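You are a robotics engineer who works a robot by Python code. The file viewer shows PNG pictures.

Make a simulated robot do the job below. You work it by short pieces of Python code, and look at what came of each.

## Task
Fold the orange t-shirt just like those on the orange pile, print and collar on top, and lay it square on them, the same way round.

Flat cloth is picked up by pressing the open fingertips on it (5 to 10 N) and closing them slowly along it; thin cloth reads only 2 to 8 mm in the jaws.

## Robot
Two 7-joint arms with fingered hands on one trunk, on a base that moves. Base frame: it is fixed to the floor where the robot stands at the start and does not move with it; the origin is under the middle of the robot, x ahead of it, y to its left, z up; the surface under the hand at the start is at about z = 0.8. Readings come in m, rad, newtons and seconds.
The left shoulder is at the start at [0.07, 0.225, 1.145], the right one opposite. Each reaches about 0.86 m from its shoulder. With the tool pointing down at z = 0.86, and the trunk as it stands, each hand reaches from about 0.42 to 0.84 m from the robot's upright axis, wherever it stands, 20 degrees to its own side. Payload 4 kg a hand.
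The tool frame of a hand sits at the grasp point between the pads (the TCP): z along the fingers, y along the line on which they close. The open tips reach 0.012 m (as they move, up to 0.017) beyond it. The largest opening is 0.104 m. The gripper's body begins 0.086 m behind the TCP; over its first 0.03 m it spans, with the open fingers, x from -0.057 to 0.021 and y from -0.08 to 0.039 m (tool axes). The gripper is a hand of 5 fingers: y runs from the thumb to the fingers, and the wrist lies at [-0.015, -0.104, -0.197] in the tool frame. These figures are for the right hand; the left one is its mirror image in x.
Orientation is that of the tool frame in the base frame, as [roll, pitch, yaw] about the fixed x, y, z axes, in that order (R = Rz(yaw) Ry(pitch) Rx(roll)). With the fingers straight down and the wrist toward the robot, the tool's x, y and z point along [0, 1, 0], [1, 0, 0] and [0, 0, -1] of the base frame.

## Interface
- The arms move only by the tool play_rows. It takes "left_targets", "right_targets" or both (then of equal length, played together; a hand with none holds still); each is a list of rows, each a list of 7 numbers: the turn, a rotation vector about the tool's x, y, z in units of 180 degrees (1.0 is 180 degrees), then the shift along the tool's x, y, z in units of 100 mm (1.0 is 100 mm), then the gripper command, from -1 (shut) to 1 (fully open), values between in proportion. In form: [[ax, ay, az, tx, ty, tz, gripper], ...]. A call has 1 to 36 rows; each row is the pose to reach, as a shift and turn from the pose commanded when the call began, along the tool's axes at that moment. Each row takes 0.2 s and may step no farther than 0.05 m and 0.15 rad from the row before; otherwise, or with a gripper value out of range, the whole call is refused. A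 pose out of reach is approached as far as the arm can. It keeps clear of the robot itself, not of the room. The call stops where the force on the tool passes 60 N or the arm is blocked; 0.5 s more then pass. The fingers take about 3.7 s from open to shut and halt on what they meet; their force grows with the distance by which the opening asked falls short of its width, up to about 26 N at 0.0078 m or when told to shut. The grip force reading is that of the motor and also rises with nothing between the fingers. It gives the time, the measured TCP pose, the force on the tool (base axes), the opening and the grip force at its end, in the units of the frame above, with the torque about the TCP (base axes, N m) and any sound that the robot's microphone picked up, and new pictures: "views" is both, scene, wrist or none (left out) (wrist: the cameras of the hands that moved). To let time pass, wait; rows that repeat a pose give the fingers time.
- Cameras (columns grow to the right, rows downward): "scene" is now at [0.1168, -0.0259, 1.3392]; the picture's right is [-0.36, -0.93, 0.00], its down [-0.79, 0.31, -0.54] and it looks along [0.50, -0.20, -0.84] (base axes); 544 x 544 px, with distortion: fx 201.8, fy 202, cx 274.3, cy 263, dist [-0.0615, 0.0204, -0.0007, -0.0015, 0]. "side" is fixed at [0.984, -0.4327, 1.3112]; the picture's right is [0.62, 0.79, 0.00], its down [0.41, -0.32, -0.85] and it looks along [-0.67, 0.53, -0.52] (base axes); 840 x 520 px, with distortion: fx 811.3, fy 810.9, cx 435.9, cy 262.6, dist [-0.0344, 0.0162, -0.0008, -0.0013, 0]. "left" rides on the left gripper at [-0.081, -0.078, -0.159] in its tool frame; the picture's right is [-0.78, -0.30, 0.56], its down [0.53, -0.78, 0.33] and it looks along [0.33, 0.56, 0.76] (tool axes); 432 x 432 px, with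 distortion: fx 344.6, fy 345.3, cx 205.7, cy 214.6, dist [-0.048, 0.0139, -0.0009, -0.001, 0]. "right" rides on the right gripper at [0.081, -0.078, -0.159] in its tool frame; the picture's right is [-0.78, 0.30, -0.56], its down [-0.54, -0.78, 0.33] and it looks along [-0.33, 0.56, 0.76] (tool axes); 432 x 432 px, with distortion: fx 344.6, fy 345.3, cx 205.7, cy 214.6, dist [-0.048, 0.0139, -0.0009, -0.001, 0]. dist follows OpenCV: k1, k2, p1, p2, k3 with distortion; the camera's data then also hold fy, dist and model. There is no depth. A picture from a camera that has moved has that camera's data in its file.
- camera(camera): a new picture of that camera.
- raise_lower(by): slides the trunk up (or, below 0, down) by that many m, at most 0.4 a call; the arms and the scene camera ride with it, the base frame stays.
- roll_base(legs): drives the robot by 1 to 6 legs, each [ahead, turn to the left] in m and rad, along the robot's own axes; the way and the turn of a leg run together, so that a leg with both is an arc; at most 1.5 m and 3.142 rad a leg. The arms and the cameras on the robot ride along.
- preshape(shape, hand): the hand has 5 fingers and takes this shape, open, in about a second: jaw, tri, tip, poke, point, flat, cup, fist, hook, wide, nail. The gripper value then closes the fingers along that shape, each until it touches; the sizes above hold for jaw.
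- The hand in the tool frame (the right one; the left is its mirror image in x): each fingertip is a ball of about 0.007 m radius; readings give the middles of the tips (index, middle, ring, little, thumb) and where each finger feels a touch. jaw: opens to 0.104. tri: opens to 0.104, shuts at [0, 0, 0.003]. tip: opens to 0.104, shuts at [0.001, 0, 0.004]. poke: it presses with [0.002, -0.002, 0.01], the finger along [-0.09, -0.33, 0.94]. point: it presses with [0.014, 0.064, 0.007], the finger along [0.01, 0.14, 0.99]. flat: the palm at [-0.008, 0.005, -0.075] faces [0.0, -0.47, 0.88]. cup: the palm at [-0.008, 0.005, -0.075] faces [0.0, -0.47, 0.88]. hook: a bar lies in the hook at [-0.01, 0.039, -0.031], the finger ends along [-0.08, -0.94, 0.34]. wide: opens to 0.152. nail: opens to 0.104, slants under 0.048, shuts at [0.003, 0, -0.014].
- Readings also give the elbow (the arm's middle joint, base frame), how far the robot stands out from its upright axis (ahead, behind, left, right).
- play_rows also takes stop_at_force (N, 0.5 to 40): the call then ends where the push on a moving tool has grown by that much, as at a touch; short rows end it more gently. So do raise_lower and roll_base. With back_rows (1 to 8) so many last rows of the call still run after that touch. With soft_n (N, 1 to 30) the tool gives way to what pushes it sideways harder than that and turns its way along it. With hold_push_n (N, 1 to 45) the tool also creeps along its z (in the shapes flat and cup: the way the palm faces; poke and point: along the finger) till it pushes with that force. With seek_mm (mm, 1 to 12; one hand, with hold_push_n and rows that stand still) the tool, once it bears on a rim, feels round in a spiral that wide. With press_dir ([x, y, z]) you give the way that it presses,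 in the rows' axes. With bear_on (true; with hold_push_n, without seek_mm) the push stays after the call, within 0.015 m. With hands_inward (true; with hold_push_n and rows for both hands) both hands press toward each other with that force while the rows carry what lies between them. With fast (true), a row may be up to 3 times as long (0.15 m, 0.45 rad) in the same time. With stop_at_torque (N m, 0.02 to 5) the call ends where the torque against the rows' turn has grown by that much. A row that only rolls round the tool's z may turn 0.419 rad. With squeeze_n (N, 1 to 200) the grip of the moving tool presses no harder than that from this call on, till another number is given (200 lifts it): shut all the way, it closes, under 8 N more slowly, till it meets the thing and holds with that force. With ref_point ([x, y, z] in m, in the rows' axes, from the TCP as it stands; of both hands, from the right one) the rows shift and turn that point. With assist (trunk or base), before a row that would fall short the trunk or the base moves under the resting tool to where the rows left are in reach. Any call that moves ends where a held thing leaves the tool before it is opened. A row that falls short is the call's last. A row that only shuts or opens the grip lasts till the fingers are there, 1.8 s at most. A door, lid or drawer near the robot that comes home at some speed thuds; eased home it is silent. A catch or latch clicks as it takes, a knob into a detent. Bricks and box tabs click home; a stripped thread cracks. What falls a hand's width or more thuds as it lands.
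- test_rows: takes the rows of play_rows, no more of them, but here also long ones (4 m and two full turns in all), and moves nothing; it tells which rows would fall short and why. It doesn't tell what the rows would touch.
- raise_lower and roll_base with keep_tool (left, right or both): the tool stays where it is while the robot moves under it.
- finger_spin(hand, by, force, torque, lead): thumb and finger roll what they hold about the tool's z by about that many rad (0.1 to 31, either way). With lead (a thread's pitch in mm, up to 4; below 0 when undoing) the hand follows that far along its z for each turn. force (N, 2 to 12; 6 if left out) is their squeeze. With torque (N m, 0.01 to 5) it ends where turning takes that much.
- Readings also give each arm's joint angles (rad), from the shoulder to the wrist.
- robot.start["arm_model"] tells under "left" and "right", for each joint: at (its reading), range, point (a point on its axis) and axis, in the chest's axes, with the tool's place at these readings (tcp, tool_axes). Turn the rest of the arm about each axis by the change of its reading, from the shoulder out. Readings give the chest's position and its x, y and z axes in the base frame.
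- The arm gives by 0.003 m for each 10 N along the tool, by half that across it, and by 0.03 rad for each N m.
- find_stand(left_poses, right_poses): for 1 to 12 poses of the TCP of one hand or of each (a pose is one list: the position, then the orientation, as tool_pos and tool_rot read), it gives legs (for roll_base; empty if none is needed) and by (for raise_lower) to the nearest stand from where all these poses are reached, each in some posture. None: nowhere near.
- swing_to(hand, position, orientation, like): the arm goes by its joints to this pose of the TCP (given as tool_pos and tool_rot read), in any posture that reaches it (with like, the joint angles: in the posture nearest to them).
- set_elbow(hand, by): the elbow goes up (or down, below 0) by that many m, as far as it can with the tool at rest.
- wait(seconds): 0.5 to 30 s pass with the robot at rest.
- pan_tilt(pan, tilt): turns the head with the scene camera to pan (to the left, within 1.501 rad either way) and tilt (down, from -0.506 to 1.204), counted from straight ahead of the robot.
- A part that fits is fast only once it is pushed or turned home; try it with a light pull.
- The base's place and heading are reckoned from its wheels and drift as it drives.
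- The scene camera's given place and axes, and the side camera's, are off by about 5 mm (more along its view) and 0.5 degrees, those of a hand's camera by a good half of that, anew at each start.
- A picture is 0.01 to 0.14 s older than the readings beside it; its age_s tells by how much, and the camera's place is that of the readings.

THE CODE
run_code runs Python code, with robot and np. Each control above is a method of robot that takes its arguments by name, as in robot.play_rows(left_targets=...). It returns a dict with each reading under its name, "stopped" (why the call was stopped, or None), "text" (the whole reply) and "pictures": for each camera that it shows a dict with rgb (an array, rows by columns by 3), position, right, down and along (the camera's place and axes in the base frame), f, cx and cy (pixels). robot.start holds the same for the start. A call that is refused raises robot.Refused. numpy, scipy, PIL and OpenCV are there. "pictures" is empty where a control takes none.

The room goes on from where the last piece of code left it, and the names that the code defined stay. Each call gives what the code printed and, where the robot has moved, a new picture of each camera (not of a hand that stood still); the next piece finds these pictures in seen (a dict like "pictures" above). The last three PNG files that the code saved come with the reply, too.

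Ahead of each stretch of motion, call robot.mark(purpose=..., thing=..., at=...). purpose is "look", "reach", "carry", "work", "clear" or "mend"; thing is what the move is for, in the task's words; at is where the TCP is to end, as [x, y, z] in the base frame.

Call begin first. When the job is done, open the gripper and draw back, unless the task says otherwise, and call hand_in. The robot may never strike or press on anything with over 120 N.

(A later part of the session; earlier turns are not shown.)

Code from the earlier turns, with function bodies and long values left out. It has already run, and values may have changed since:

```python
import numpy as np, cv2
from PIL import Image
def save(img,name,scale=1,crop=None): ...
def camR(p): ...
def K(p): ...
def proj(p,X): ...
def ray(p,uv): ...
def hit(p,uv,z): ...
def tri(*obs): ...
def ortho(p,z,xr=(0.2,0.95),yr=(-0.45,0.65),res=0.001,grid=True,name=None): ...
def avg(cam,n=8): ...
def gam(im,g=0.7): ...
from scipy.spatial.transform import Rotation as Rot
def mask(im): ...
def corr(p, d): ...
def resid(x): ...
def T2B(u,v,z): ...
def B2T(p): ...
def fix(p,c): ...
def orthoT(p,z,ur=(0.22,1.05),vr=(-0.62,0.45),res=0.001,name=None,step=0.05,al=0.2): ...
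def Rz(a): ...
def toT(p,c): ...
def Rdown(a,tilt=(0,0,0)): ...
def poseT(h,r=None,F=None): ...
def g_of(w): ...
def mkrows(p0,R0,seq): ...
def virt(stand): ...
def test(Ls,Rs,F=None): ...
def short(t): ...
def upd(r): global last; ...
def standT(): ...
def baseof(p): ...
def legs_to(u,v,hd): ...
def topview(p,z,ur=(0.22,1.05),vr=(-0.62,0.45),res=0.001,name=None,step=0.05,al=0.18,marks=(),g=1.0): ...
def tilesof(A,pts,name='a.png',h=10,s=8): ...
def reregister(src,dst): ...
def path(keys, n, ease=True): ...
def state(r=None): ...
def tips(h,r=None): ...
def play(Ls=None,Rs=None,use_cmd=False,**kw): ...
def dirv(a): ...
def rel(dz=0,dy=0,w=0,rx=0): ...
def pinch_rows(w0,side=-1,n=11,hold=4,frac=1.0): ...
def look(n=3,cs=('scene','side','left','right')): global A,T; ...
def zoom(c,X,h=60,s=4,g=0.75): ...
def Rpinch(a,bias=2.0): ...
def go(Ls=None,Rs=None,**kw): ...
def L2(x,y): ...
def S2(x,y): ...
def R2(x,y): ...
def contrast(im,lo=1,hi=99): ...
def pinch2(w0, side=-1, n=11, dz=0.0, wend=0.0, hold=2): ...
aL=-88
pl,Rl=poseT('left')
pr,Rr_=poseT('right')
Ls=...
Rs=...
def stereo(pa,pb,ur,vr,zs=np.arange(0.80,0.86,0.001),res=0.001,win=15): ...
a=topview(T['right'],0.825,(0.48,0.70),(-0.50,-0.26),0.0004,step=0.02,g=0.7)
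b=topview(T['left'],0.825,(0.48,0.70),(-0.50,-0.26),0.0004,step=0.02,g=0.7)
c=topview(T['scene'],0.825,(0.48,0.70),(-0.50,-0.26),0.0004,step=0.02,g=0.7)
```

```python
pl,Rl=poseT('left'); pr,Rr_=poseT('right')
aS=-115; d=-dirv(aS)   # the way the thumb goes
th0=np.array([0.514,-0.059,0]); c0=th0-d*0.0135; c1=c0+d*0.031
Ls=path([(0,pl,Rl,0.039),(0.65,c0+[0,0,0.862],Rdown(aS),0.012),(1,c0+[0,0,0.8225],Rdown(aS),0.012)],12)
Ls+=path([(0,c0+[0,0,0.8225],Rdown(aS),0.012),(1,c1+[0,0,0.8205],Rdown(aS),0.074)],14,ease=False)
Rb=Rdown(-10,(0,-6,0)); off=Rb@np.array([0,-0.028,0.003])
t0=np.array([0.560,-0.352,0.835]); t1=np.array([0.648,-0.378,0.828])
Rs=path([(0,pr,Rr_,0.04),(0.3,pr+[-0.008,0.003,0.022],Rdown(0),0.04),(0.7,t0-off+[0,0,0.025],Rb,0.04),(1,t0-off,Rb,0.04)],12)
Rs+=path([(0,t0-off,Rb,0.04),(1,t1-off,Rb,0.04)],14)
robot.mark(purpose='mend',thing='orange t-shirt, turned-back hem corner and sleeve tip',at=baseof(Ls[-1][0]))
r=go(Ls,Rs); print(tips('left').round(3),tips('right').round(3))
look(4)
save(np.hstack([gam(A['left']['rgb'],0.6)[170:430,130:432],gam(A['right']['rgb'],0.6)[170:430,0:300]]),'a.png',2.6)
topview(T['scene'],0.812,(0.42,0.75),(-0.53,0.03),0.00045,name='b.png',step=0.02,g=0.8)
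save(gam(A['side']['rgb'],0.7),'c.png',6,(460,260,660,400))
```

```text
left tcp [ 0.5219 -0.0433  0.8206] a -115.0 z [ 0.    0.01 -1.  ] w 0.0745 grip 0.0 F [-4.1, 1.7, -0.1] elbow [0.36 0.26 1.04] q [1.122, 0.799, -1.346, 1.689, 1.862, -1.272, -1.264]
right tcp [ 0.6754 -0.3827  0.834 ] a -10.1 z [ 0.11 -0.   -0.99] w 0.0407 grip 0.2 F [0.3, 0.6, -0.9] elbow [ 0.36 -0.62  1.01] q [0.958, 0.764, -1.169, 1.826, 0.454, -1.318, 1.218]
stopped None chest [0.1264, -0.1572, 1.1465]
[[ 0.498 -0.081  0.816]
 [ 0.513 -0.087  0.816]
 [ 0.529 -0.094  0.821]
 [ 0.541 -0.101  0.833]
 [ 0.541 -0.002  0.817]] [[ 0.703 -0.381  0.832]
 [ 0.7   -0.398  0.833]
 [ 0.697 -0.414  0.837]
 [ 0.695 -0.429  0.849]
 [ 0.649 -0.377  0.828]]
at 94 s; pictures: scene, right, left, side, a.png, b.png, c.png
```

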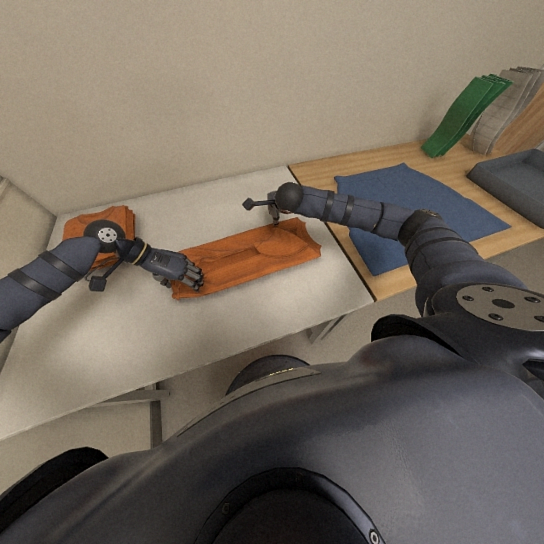

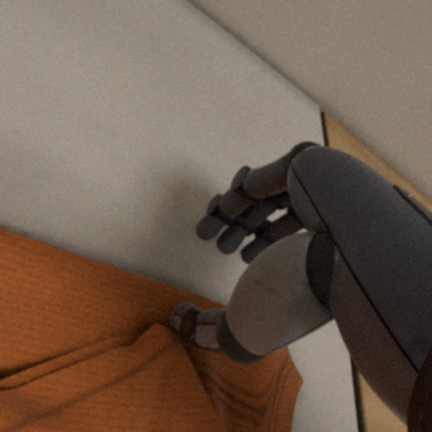

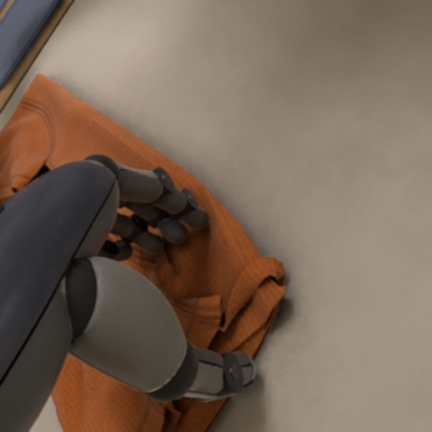

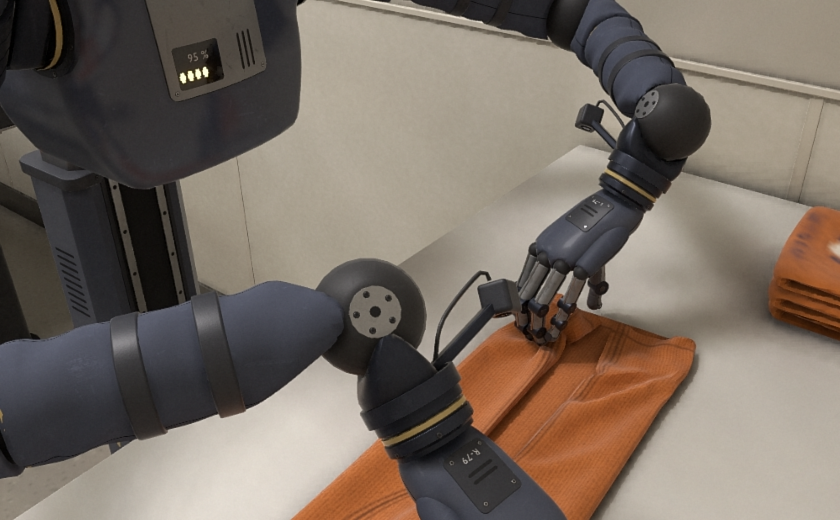

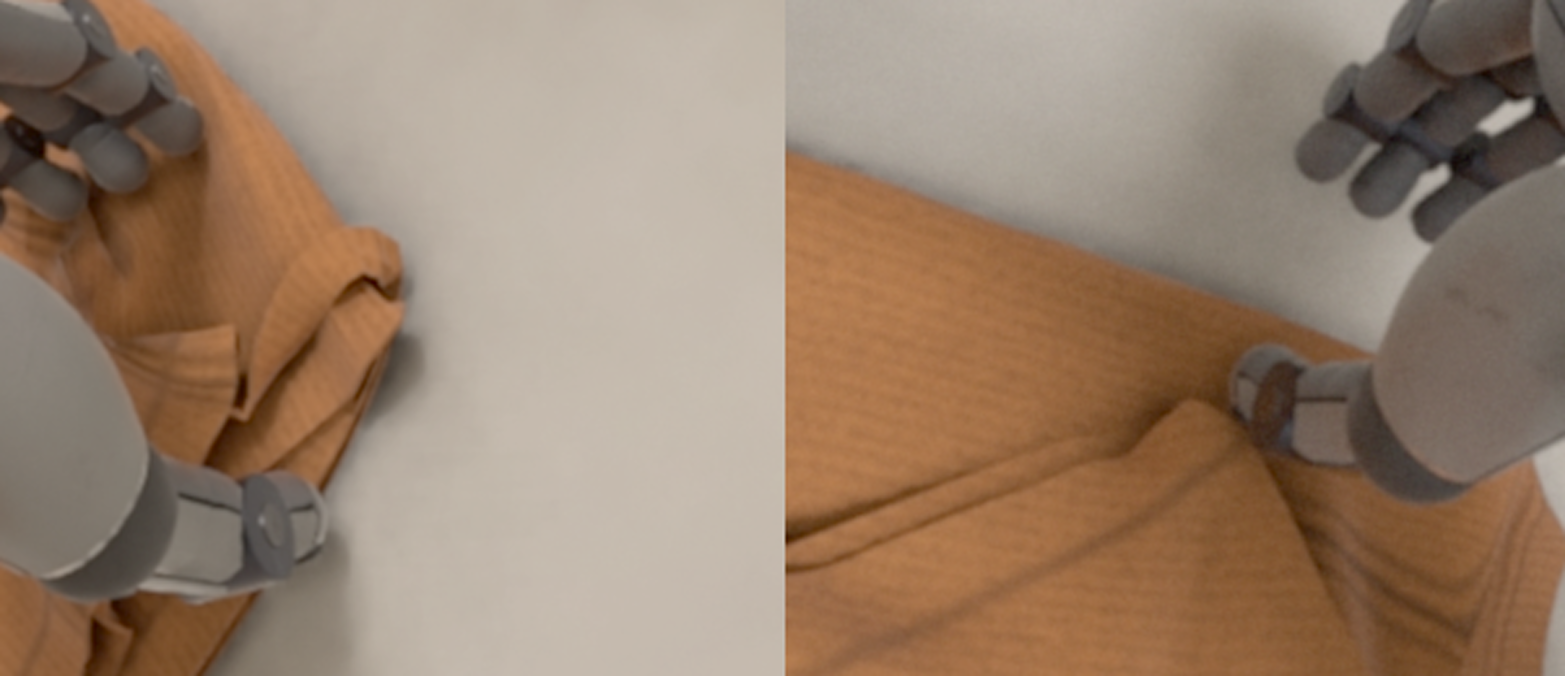

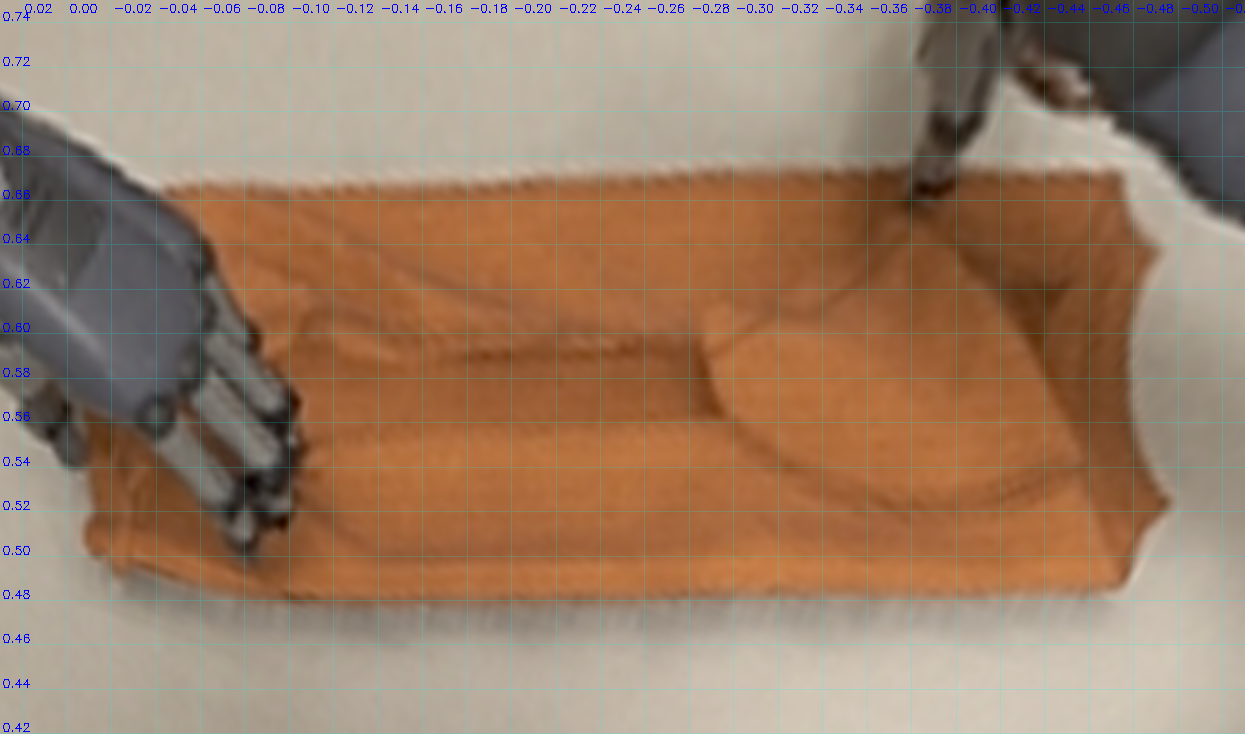

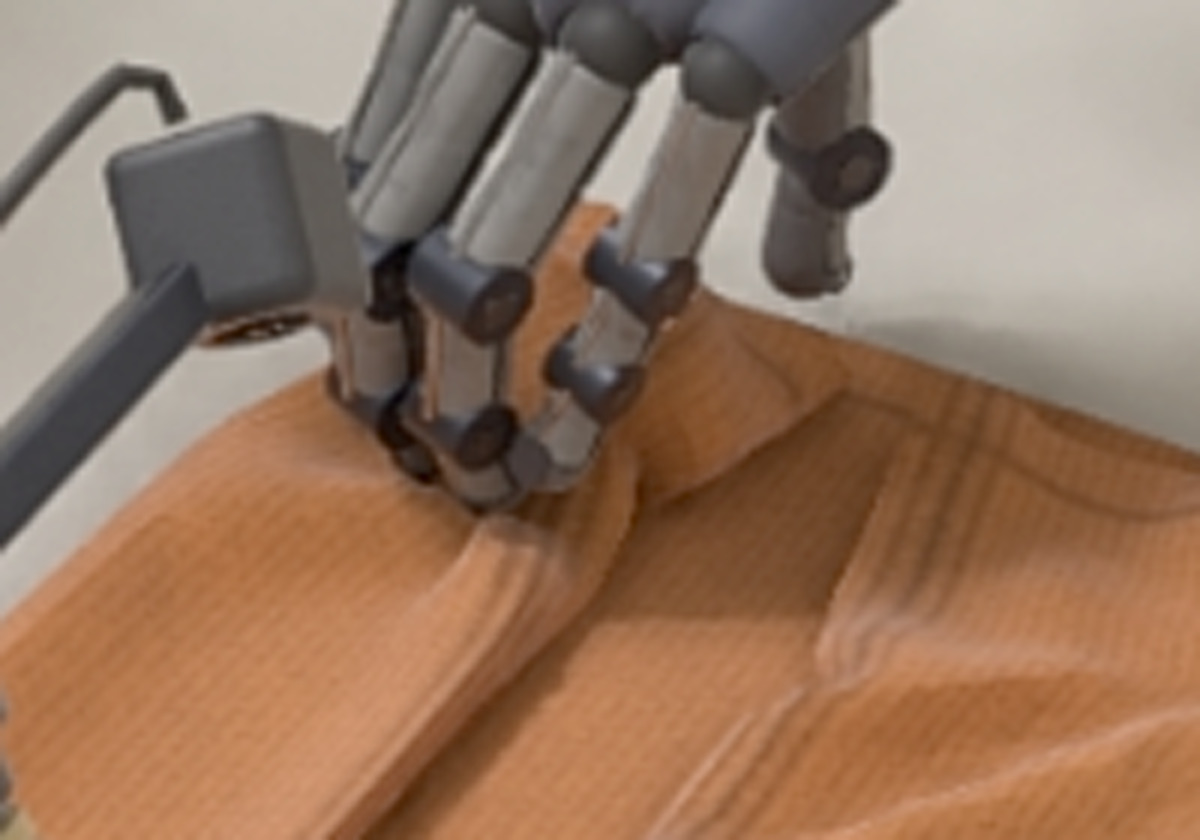

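```python
pl,Rl=poseT('left'); pr,Rr_=poseT('right')
Ls=path([(0,pl,Rl,0.074),(0.25,pl+[0,0,0.03],Rdown(-105),0.066),(1,[0.52,-0.04,0.868],Rdown(-10),0.014)],19)
Rs=path([(0,pr,Rr_,0.04),(0.25,pr+[0.005,0,0.03],Rdown(-5),0.04),(1,[0.65,-0.36,0.92],Rdown(50),0.06)],19)
r=go(Ls,Rs)
look(6)
save(gam(A['left']['rgb'],0.7),'a.png',4,(150,200,432,432))
save(gam(A['side']['rgb'],0.7),'b.png',6,(460,260,660,400))
topview(T['scene'],0.812,(0.42,0.75),(-0.53,0.03),0.00045,name='c.png',step=0.02,g=0.8)
```

```text
Traceback (most recent call last):
  File "code47", line 5, in <module>
    r=go(Ls,Rs)
  File "code26", line 5, in go
    return play(Ls,Rs,**kw)
  File "code11", line 37, in play
    r=upd(robot.play_rows(**kw))
          ~~~~~~~~~~~~~~~^^^^^^
Refused: row 8 steps farther than a row can; nothing moved
at 94 s; pictures: scene, side
```

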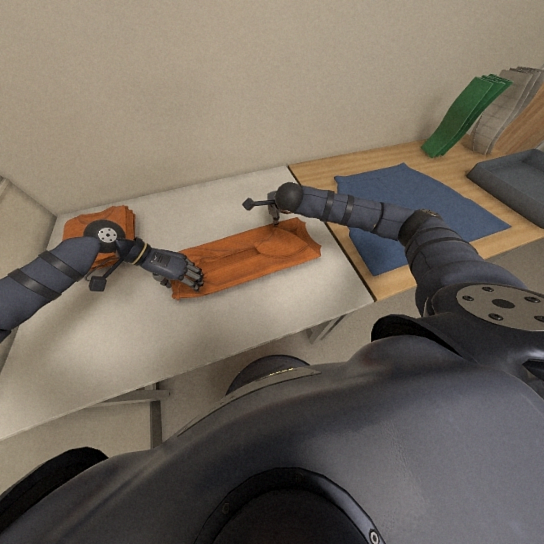

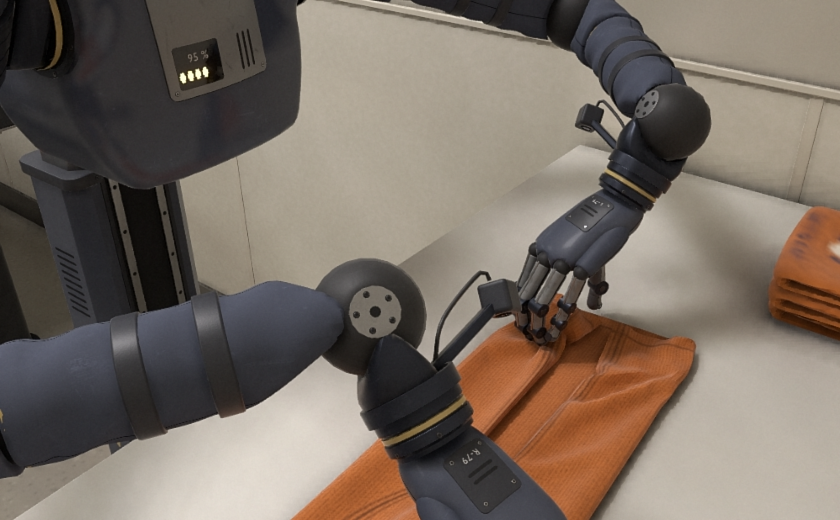

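```python
def maxstep(h,seq):
    p,R=poseT(h); m=[0,0]
    for q,Q,w in seq:
        m=[max(m[0],np.linalg.norm(np.array(q)-p)),max(m[1],Rot.from_matrix(R.T@Q).magnitude())]; p,R=np.array(q),Q
    return m
def auto(KL=None,KR=None,nmin=4,ease=True,ds=0.045):
    for n in range(nmin,37):
        Ls=path(KL,n,ease) if KL else None; Rs=path(KR,n,ease) if KR else None
        ms=[maxstep(h,s) for h,s in (('left',Ls),('right',Rs)) if s]
        if all(m[0]<ds and m[1]<0.145 for m in ms): return Ls,Rs
    raise Exception('too long')
Ls,Rs=auto([(0,pl,Rl,0.074),(0.2,pl+[0,0,0.03],Rdown(-108),0.066),(1,[0.52,-0.04,0.868],Rdown(-10),0.014)],
           [(0,pr,Rr_,0.04),(0.2,pr+[0.005,0,0.03],Rdown(-5),0.04),(1,[0.65,-0.36,0.92],Rdown(50),0.06)])
print(len(Ls))
r=go(Ls,Rs)
look(6)
save(gam(A['left']['rgb'],0.7),'a.png',4,(150,200,432,432))
save(gam(A['side']['rgb'],0.7),'b.png',6,(460,260,660,400))
topview(T['scene'],0.812,(0.42,0.75),(-0.53,0.03),0.00045,name='c.png',step=0.02,g=0.8)
```

```text
21
left tcp [ 0.5204 -0.04    0.8672] a -9.8 z [-0. -0. -1.] w 0.0171 grip 3.9 F [-0.5, 1.2, -1.1] elbow [0.33 0.29 1.04] q [1.051, 0.909, -1.309, 2.32, 0.641, -1.412, 1.192]
right tcp [ 0.6499 -0.3611  0.9195] a 49.9 z [-0.  0. -1.] w 0.0581 grip 0.0 F [2.5, -0.3, -0.7] elbow [ 0.36 -0.65  1.06] q [1.147, 0.862, -1.072, 1.71, 1.393, -1.131, -0.115]
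stopped None chest [0.1264, -0.1573, 1.1458]
at 99 s; pictures: scene, right, left, side, a.png, b.png, c.png
```

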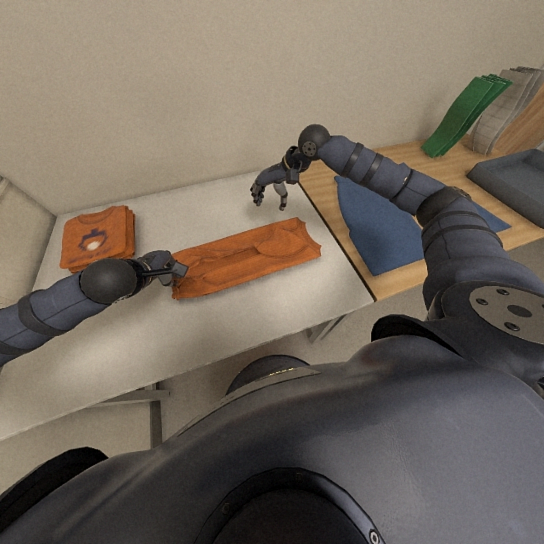

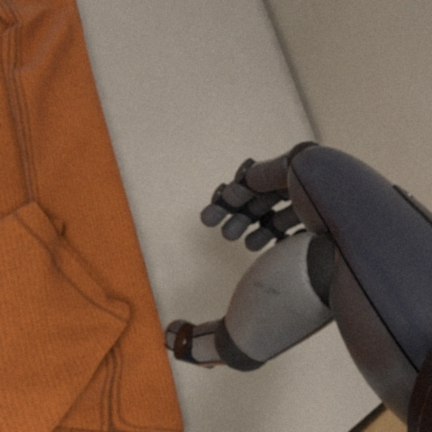

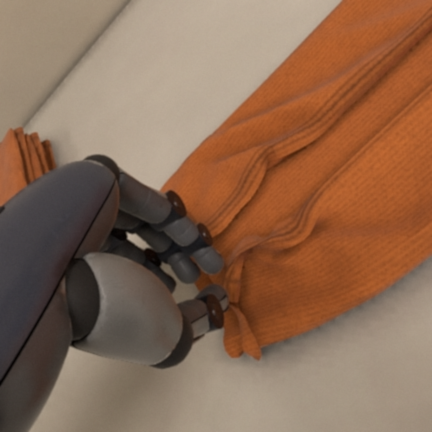

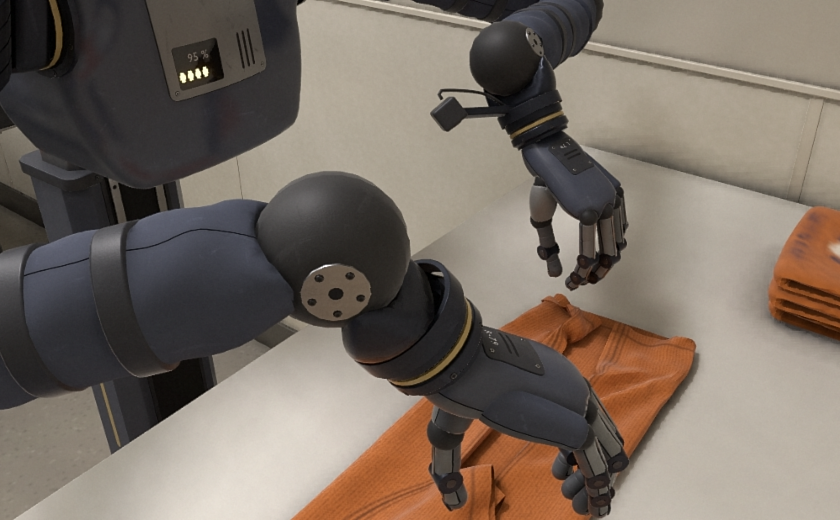

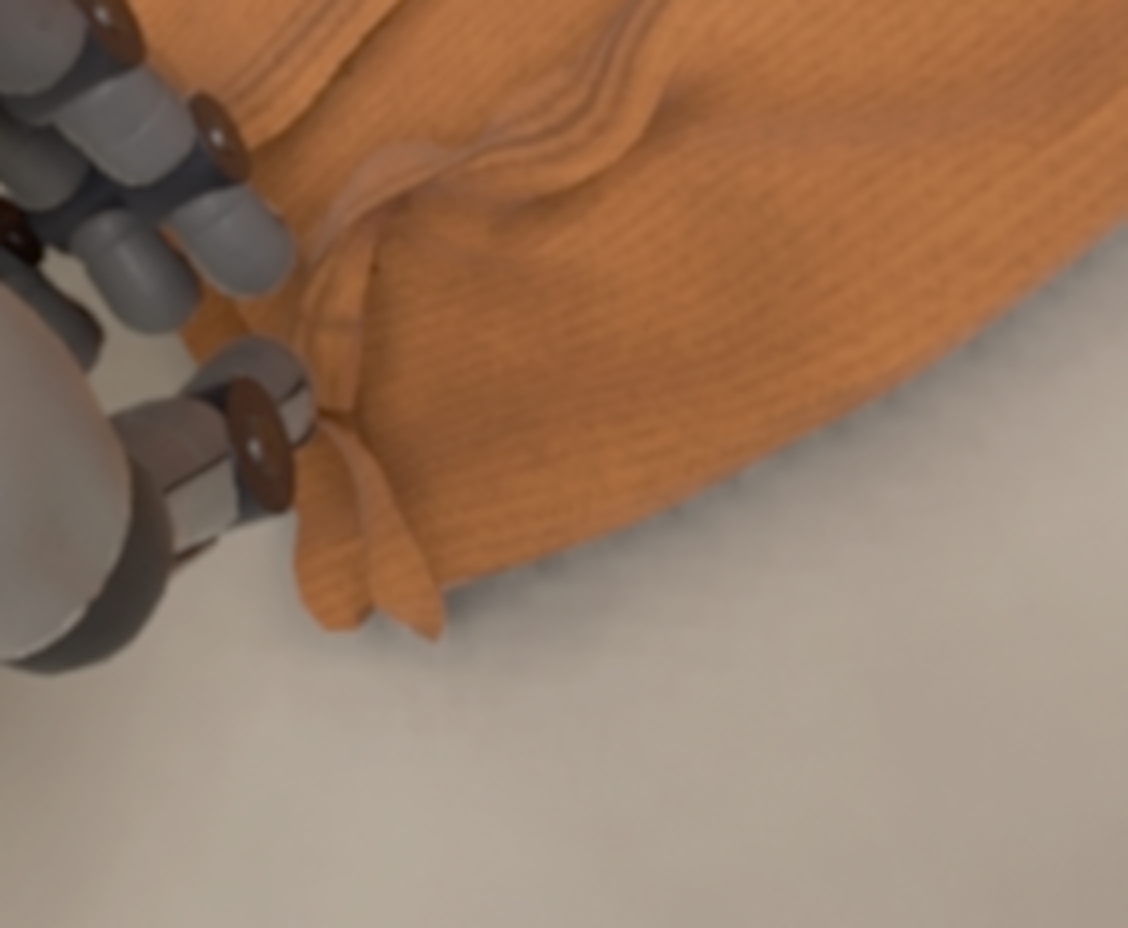

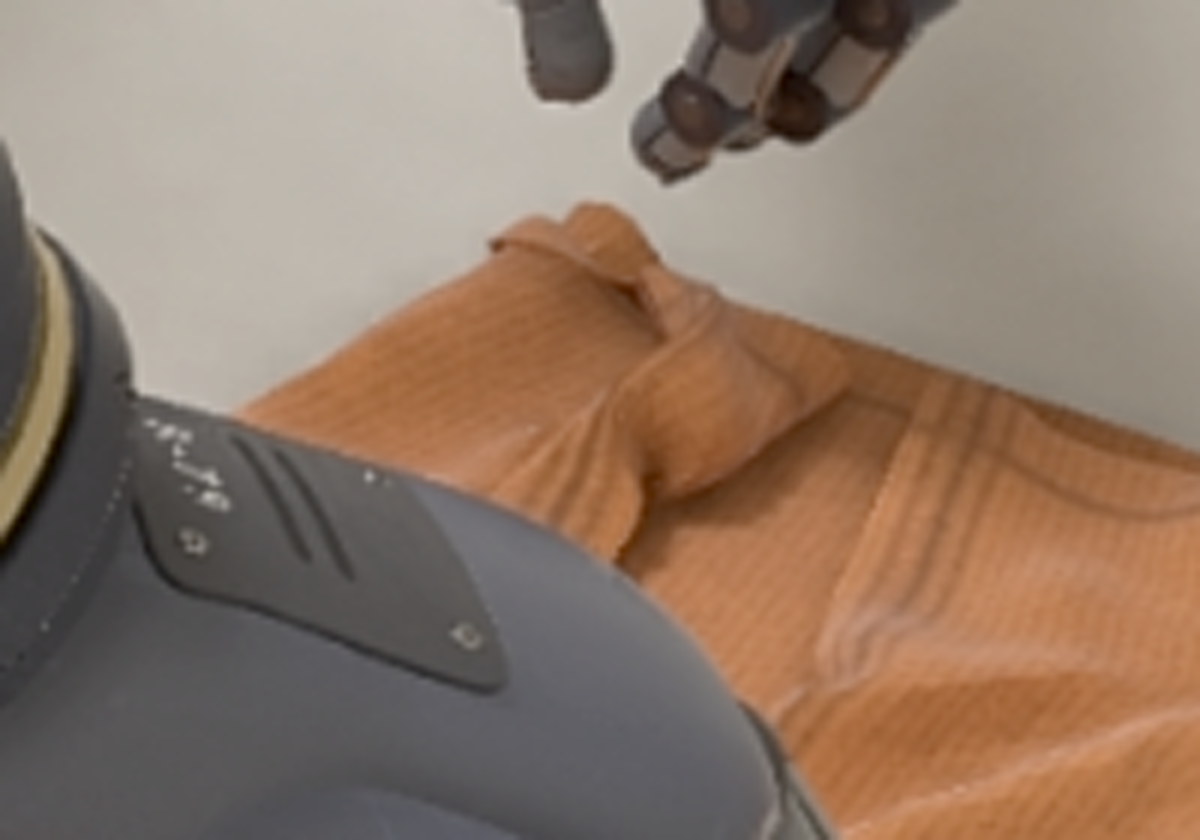

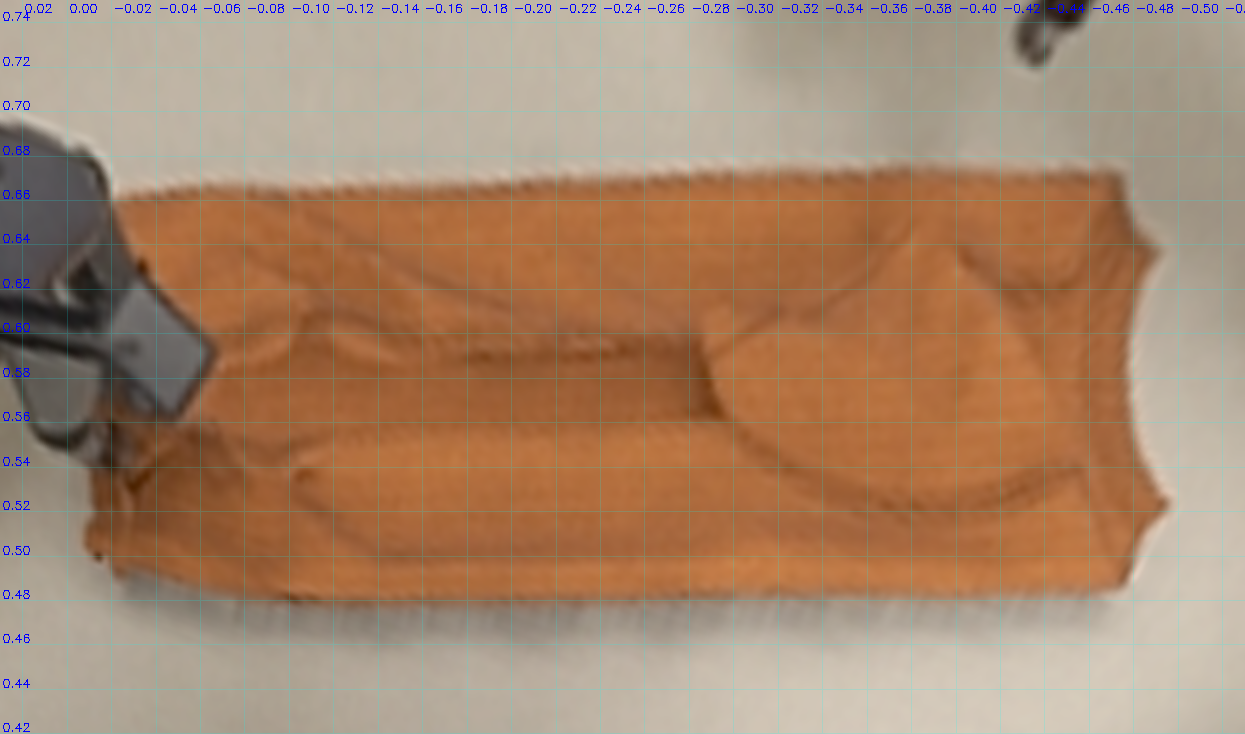

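```python
pl,Rl=poseT('left')
Rq=Rpinch(-6,4)
Ls=path([(0,pl,Rl,0.014),(1,[0.521,-0.041,0.8215],Rq,0.013)],6)
Ls+=path([(0,[0.521,-0.041,0.8215],Rq,0.013),(1,[0.525,-0.040,0.820],Rpinch(-6,1.5),0.078)],14,ease=False)
robot.mark(purpose='mend',thing='orange t-shirt, turned-back hem corner',at=baseof(Ls[-1][0]))
r=go(Ls,None); print(tips('left').round(3))
look(6)
save(gam(A['left']['rgb'],0.7),'a.png',4,(150,160,432,432))
save(gam(A['side']['rgb'],0.7),'b.png',6,(460,260,660,400))
topview(T['scene'],0.812,(0.42,0.75),(-0.53,0.03),0.00045,name='c.png',step=0.02,g=0.8)
```

```text
left tcp [ 0.5246 -0.04    0.8207] a -6.1 z [ 0.03 -0.01 -1.  ] w 0.079 grip 0.0 F [-1.2, 1.9, -0.7] elbow [0.33 0.28 1.02] q [0.955, 0.883, -1.381, 2.265, 0.445, -1.368, 1.286]
right tcp [ 0.65   -0.361   0.9195] a 49.9 z [-0.  0. -1.] w 0.0581 grip 0.0 F [2.5, -0.4, -0.6] elbow [ 0.36 -0.65  1.06] q [1.147, 0.862, -1.072, 1.71, 1.393, -1.131, -0.113]
stopped None chest [0.1264, -0.1573, 1.1456]
[[ 0.569 -0.051  0.818]
 [ 0.571 -0.034  0.818]
 [ 0.574 -0.017  0.822]
 [ 0.576 -0.002  0.836]
 [ 0.477 -0.035  0.816]]
at 103 s; pictures: scene, left, side, a.png, b.png, c.png
```

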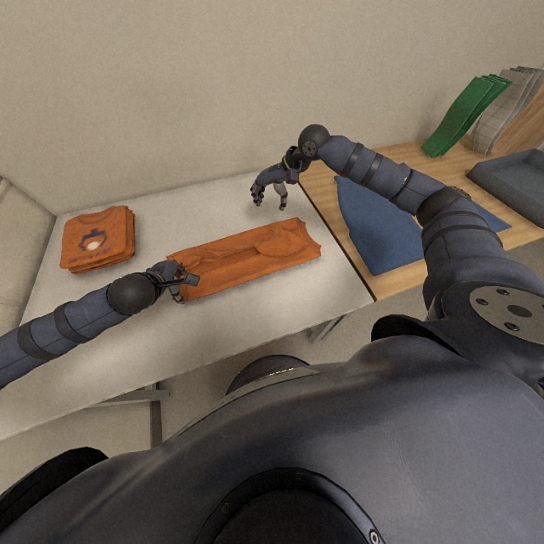

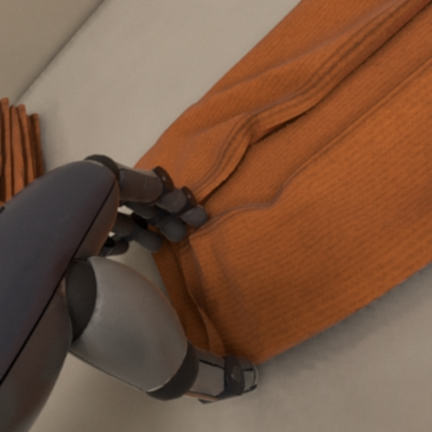

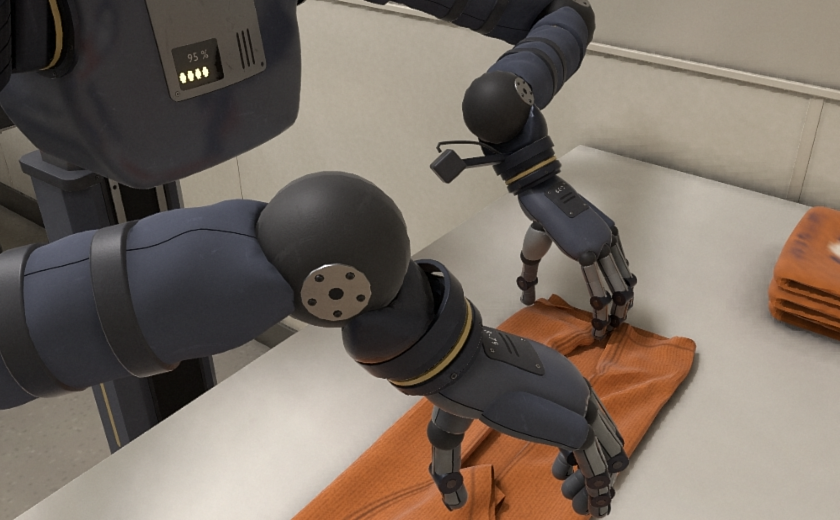

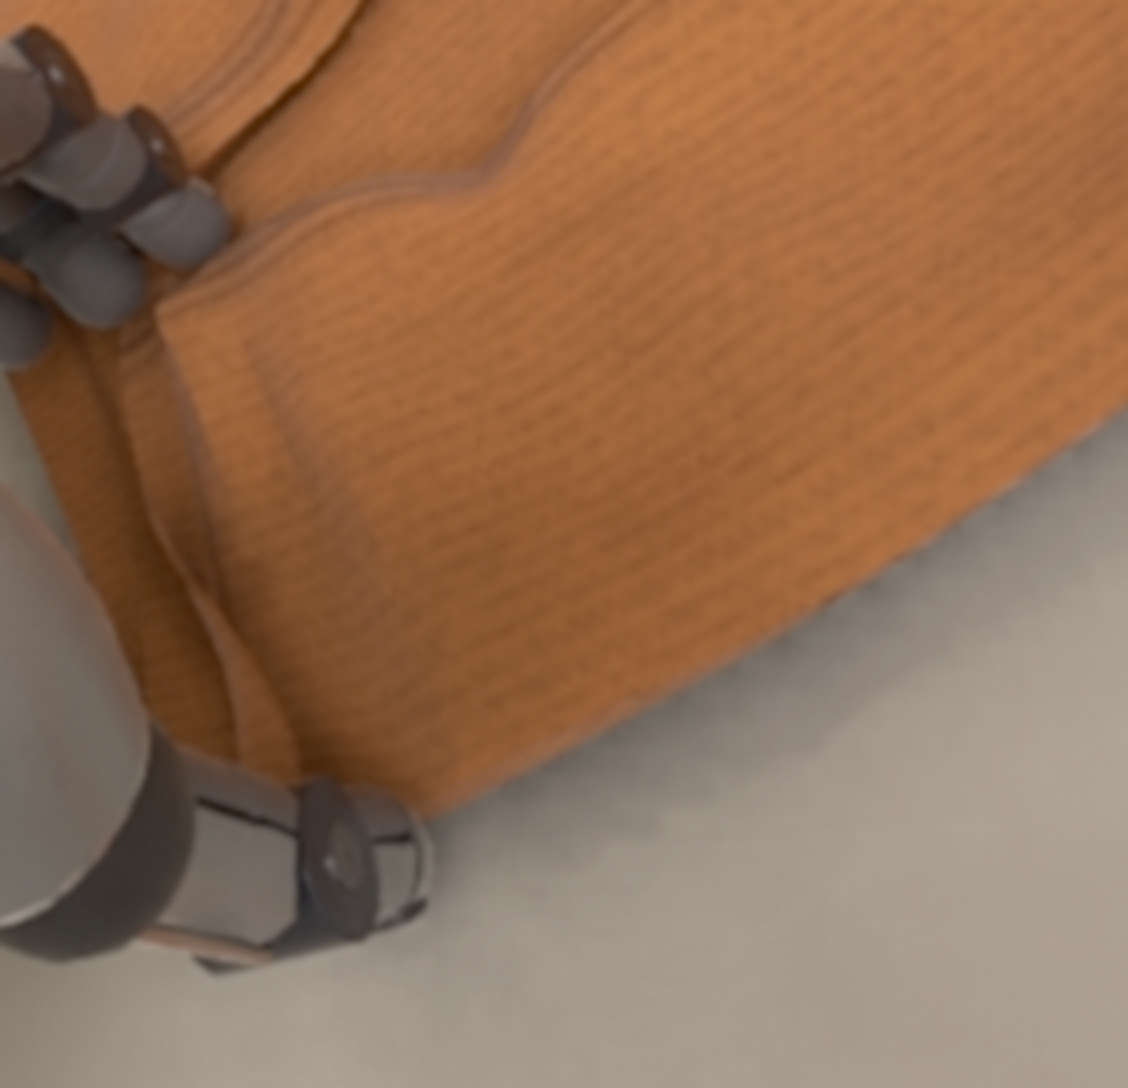

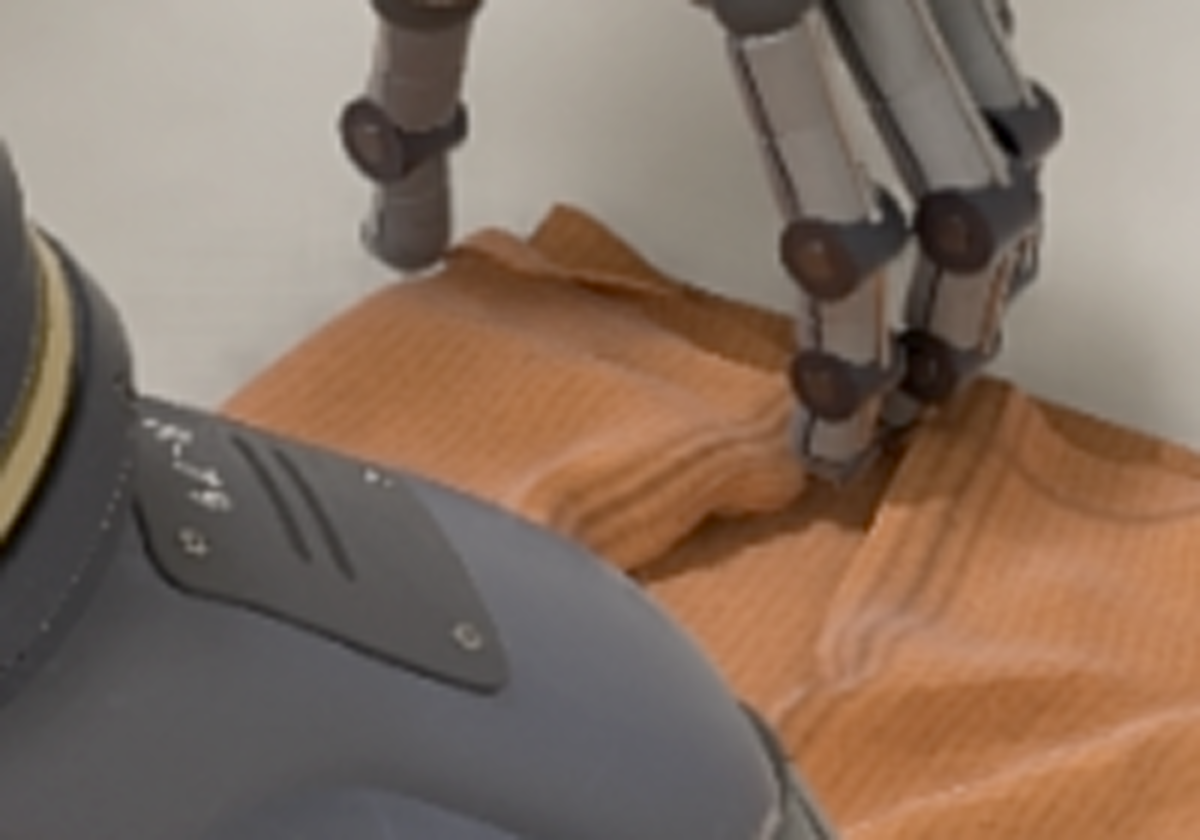

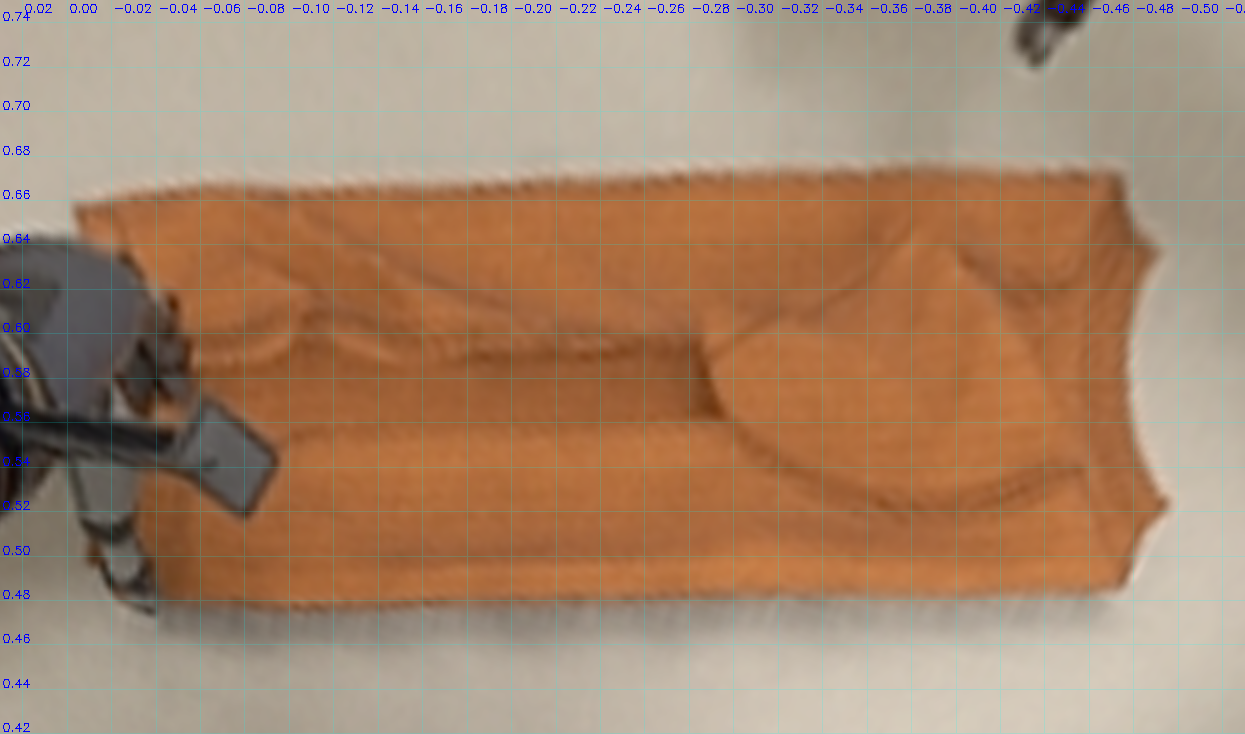

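```python
Rs=[([0.572,-0.05,0.86],Rdown(92),0.06),([0.572,-0.05,0.815],Rdown(92),0.06),([0.575,-0.16,0.93],Rdown(92,(15,0,0)),0),([0.578,-0.27,0.98],Rdown(92,(30,0,0)),0),([0.58,-0.41,0.865],Rdown(92,(52,0,0)),0)]
print(Rdown(92,(52,0,0))[:,2].round(2))
Ls=[([0.52,0.08,0.93],Rdown(0),0.07)]*5
print('hem-up',short(test(Ls,Rs)))
for lean in (0,15,25):
    Ls=[([0.56,-0.05,0.95],Rdown(30),0.08),([0.575,-0.27,0.90],Rdown(92,(-lean,0,0)),0.08),([0.575,-0.27,0.82],Rdown(92,(-lean,0,0)),0.08),([0.575,-0.36,0.98],Rdown(92),0),([0.575,-0.42,1.07],Rdown(80),0),([0.7,-0.05,1.14],Rdown(30,(0,-15,0)),0),([0.89,0.2,1.12],Rdown(0,(0,-30,0)),0),([0.8,0.2,1.0],Rdown(0,(0,-40,0)),0),([0.69,0.2,0.885],Rdown(0,(0,-55,0)),0)]
    Rs=[([0.55,-0.62,1.0],Rdown(20),0.08)]*len(Ls)
    print('left carry',lean,short(test(Ls,Rs)))
```

```text
[ 0.    0.79 -0.62]
hem-up every row is in reach
left carry 0 left hand would fall short: row 3, 4, 5, 6 (row 3: the arm would meet the robot's body; short by 0.036 m and 0.0 rad; another posture of the arm reaches the last pose; with assist the robot looks for a place from which the rows are in reach)
left carry 15 left hand would fall short: row 4, 5, 6 (row 4: the arm would meet the robot's body; short by 0.109 m and 0.175 rad; another posture of the arm reaches the last pose; with assist the robot looks for a place from which the rows are in reach)
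left carry 25 left hand would fall short: row 4, 5, 6 (row 4: the arm would meet the robot's body; short by 0.085 m and 0.209 rad; another posture of the arm reaches the last pose; with assist the robot looks for a place from which the rows are in reach)
at 103 s; pictures: scene, side
```

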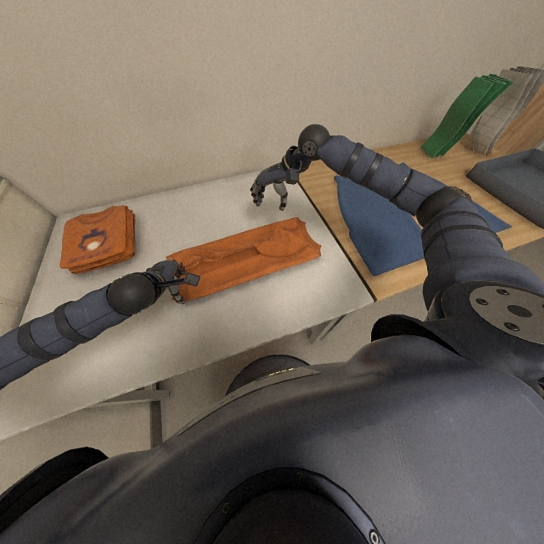

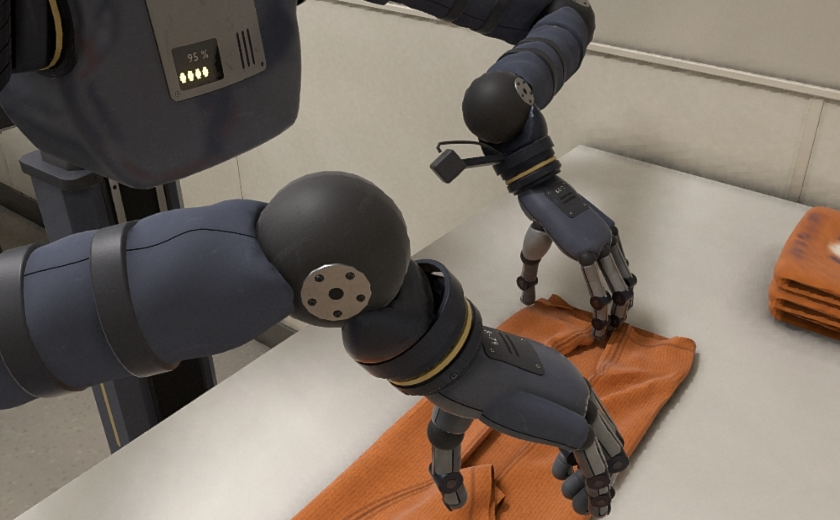

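```python
pl,Rl=poseT('left'); pr,Rr_=poseT('right')
W4=0.058; aH=91
gH=np.array([0.567,-0.052,0])
Ls,Rs=auto([(0,pl,Rl,0.078),(0.15,pl+[0.003,0.003,0.035],Rdown(-5),0.078),(0.6,[0.62,0.085,0.96],Rdown(15),0.078),(1,[0.68,0.11,0.99],Rdown(25),0.078)],
           [(0,pr,Rr_,0.058),(0.3,[0.635,-0.30,0.92],Rdown(62),W4),(0.8,gH+[0,-0.015,0.885],Rpinch(aH,1.5),W4),(1,gH+[0,0,0.845],Rpinch(aH,1.5),W4)],nmin=18)
robot.mark(purpose='reach',thing='orange t-shirt, hem',at=baseof(gH+[0,0,0.815]))
r=go(Ls,Rs)
look(6)
topview(T['right'],0.808,(0.46,0.68),(-0.16,0.04),0.0003,step=0.02,marks=list(tips('right')),g=0.7,name='a.png')
topview(T['scene'],0.808,(0.42,0.75),(-0.53,0.03),0.00045,name='b.png',step=0.02,g=0.8)
a=topview(T['scene'],0.855,(0.62,0.98),(0.05,0.35),0.0005,step=0.02);b=topview(T['left'],0.855,(0.62,0.98),(0.05,0.35),0.0005,step=0.02)
Image.fromarray(np.hstack([a,b])).save('c.png')
```

```text
left tcp [0.681  0.109  0.9899] a 24.7 z [-0.  0. -1.] w 0.079 grip 0.0 F [-0.9, 0.9, 0.3] elbow [0.36 0.28 1.1 ] q [1.344, 0.873, -1.133, 1.749, 0.86, -1.616, 1.148]
right tcp [ 0.567  -0.0512  0.8458] a 90.9 z [ 0.01  0.02 -1.  ] w 0.057 grip 0.1 F [0.6, -0.1, 2.5] elbow [ 0.45 -0.44  1.01] q [1.133, 0.152, -1.283, 1.414, 1.382, -1.084, -0.464]
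stopped None chest [0.1263, -0.1572, 1.145]
at 108 s; pictures: scene, right, left, side, a.png, b.png, c.png
```

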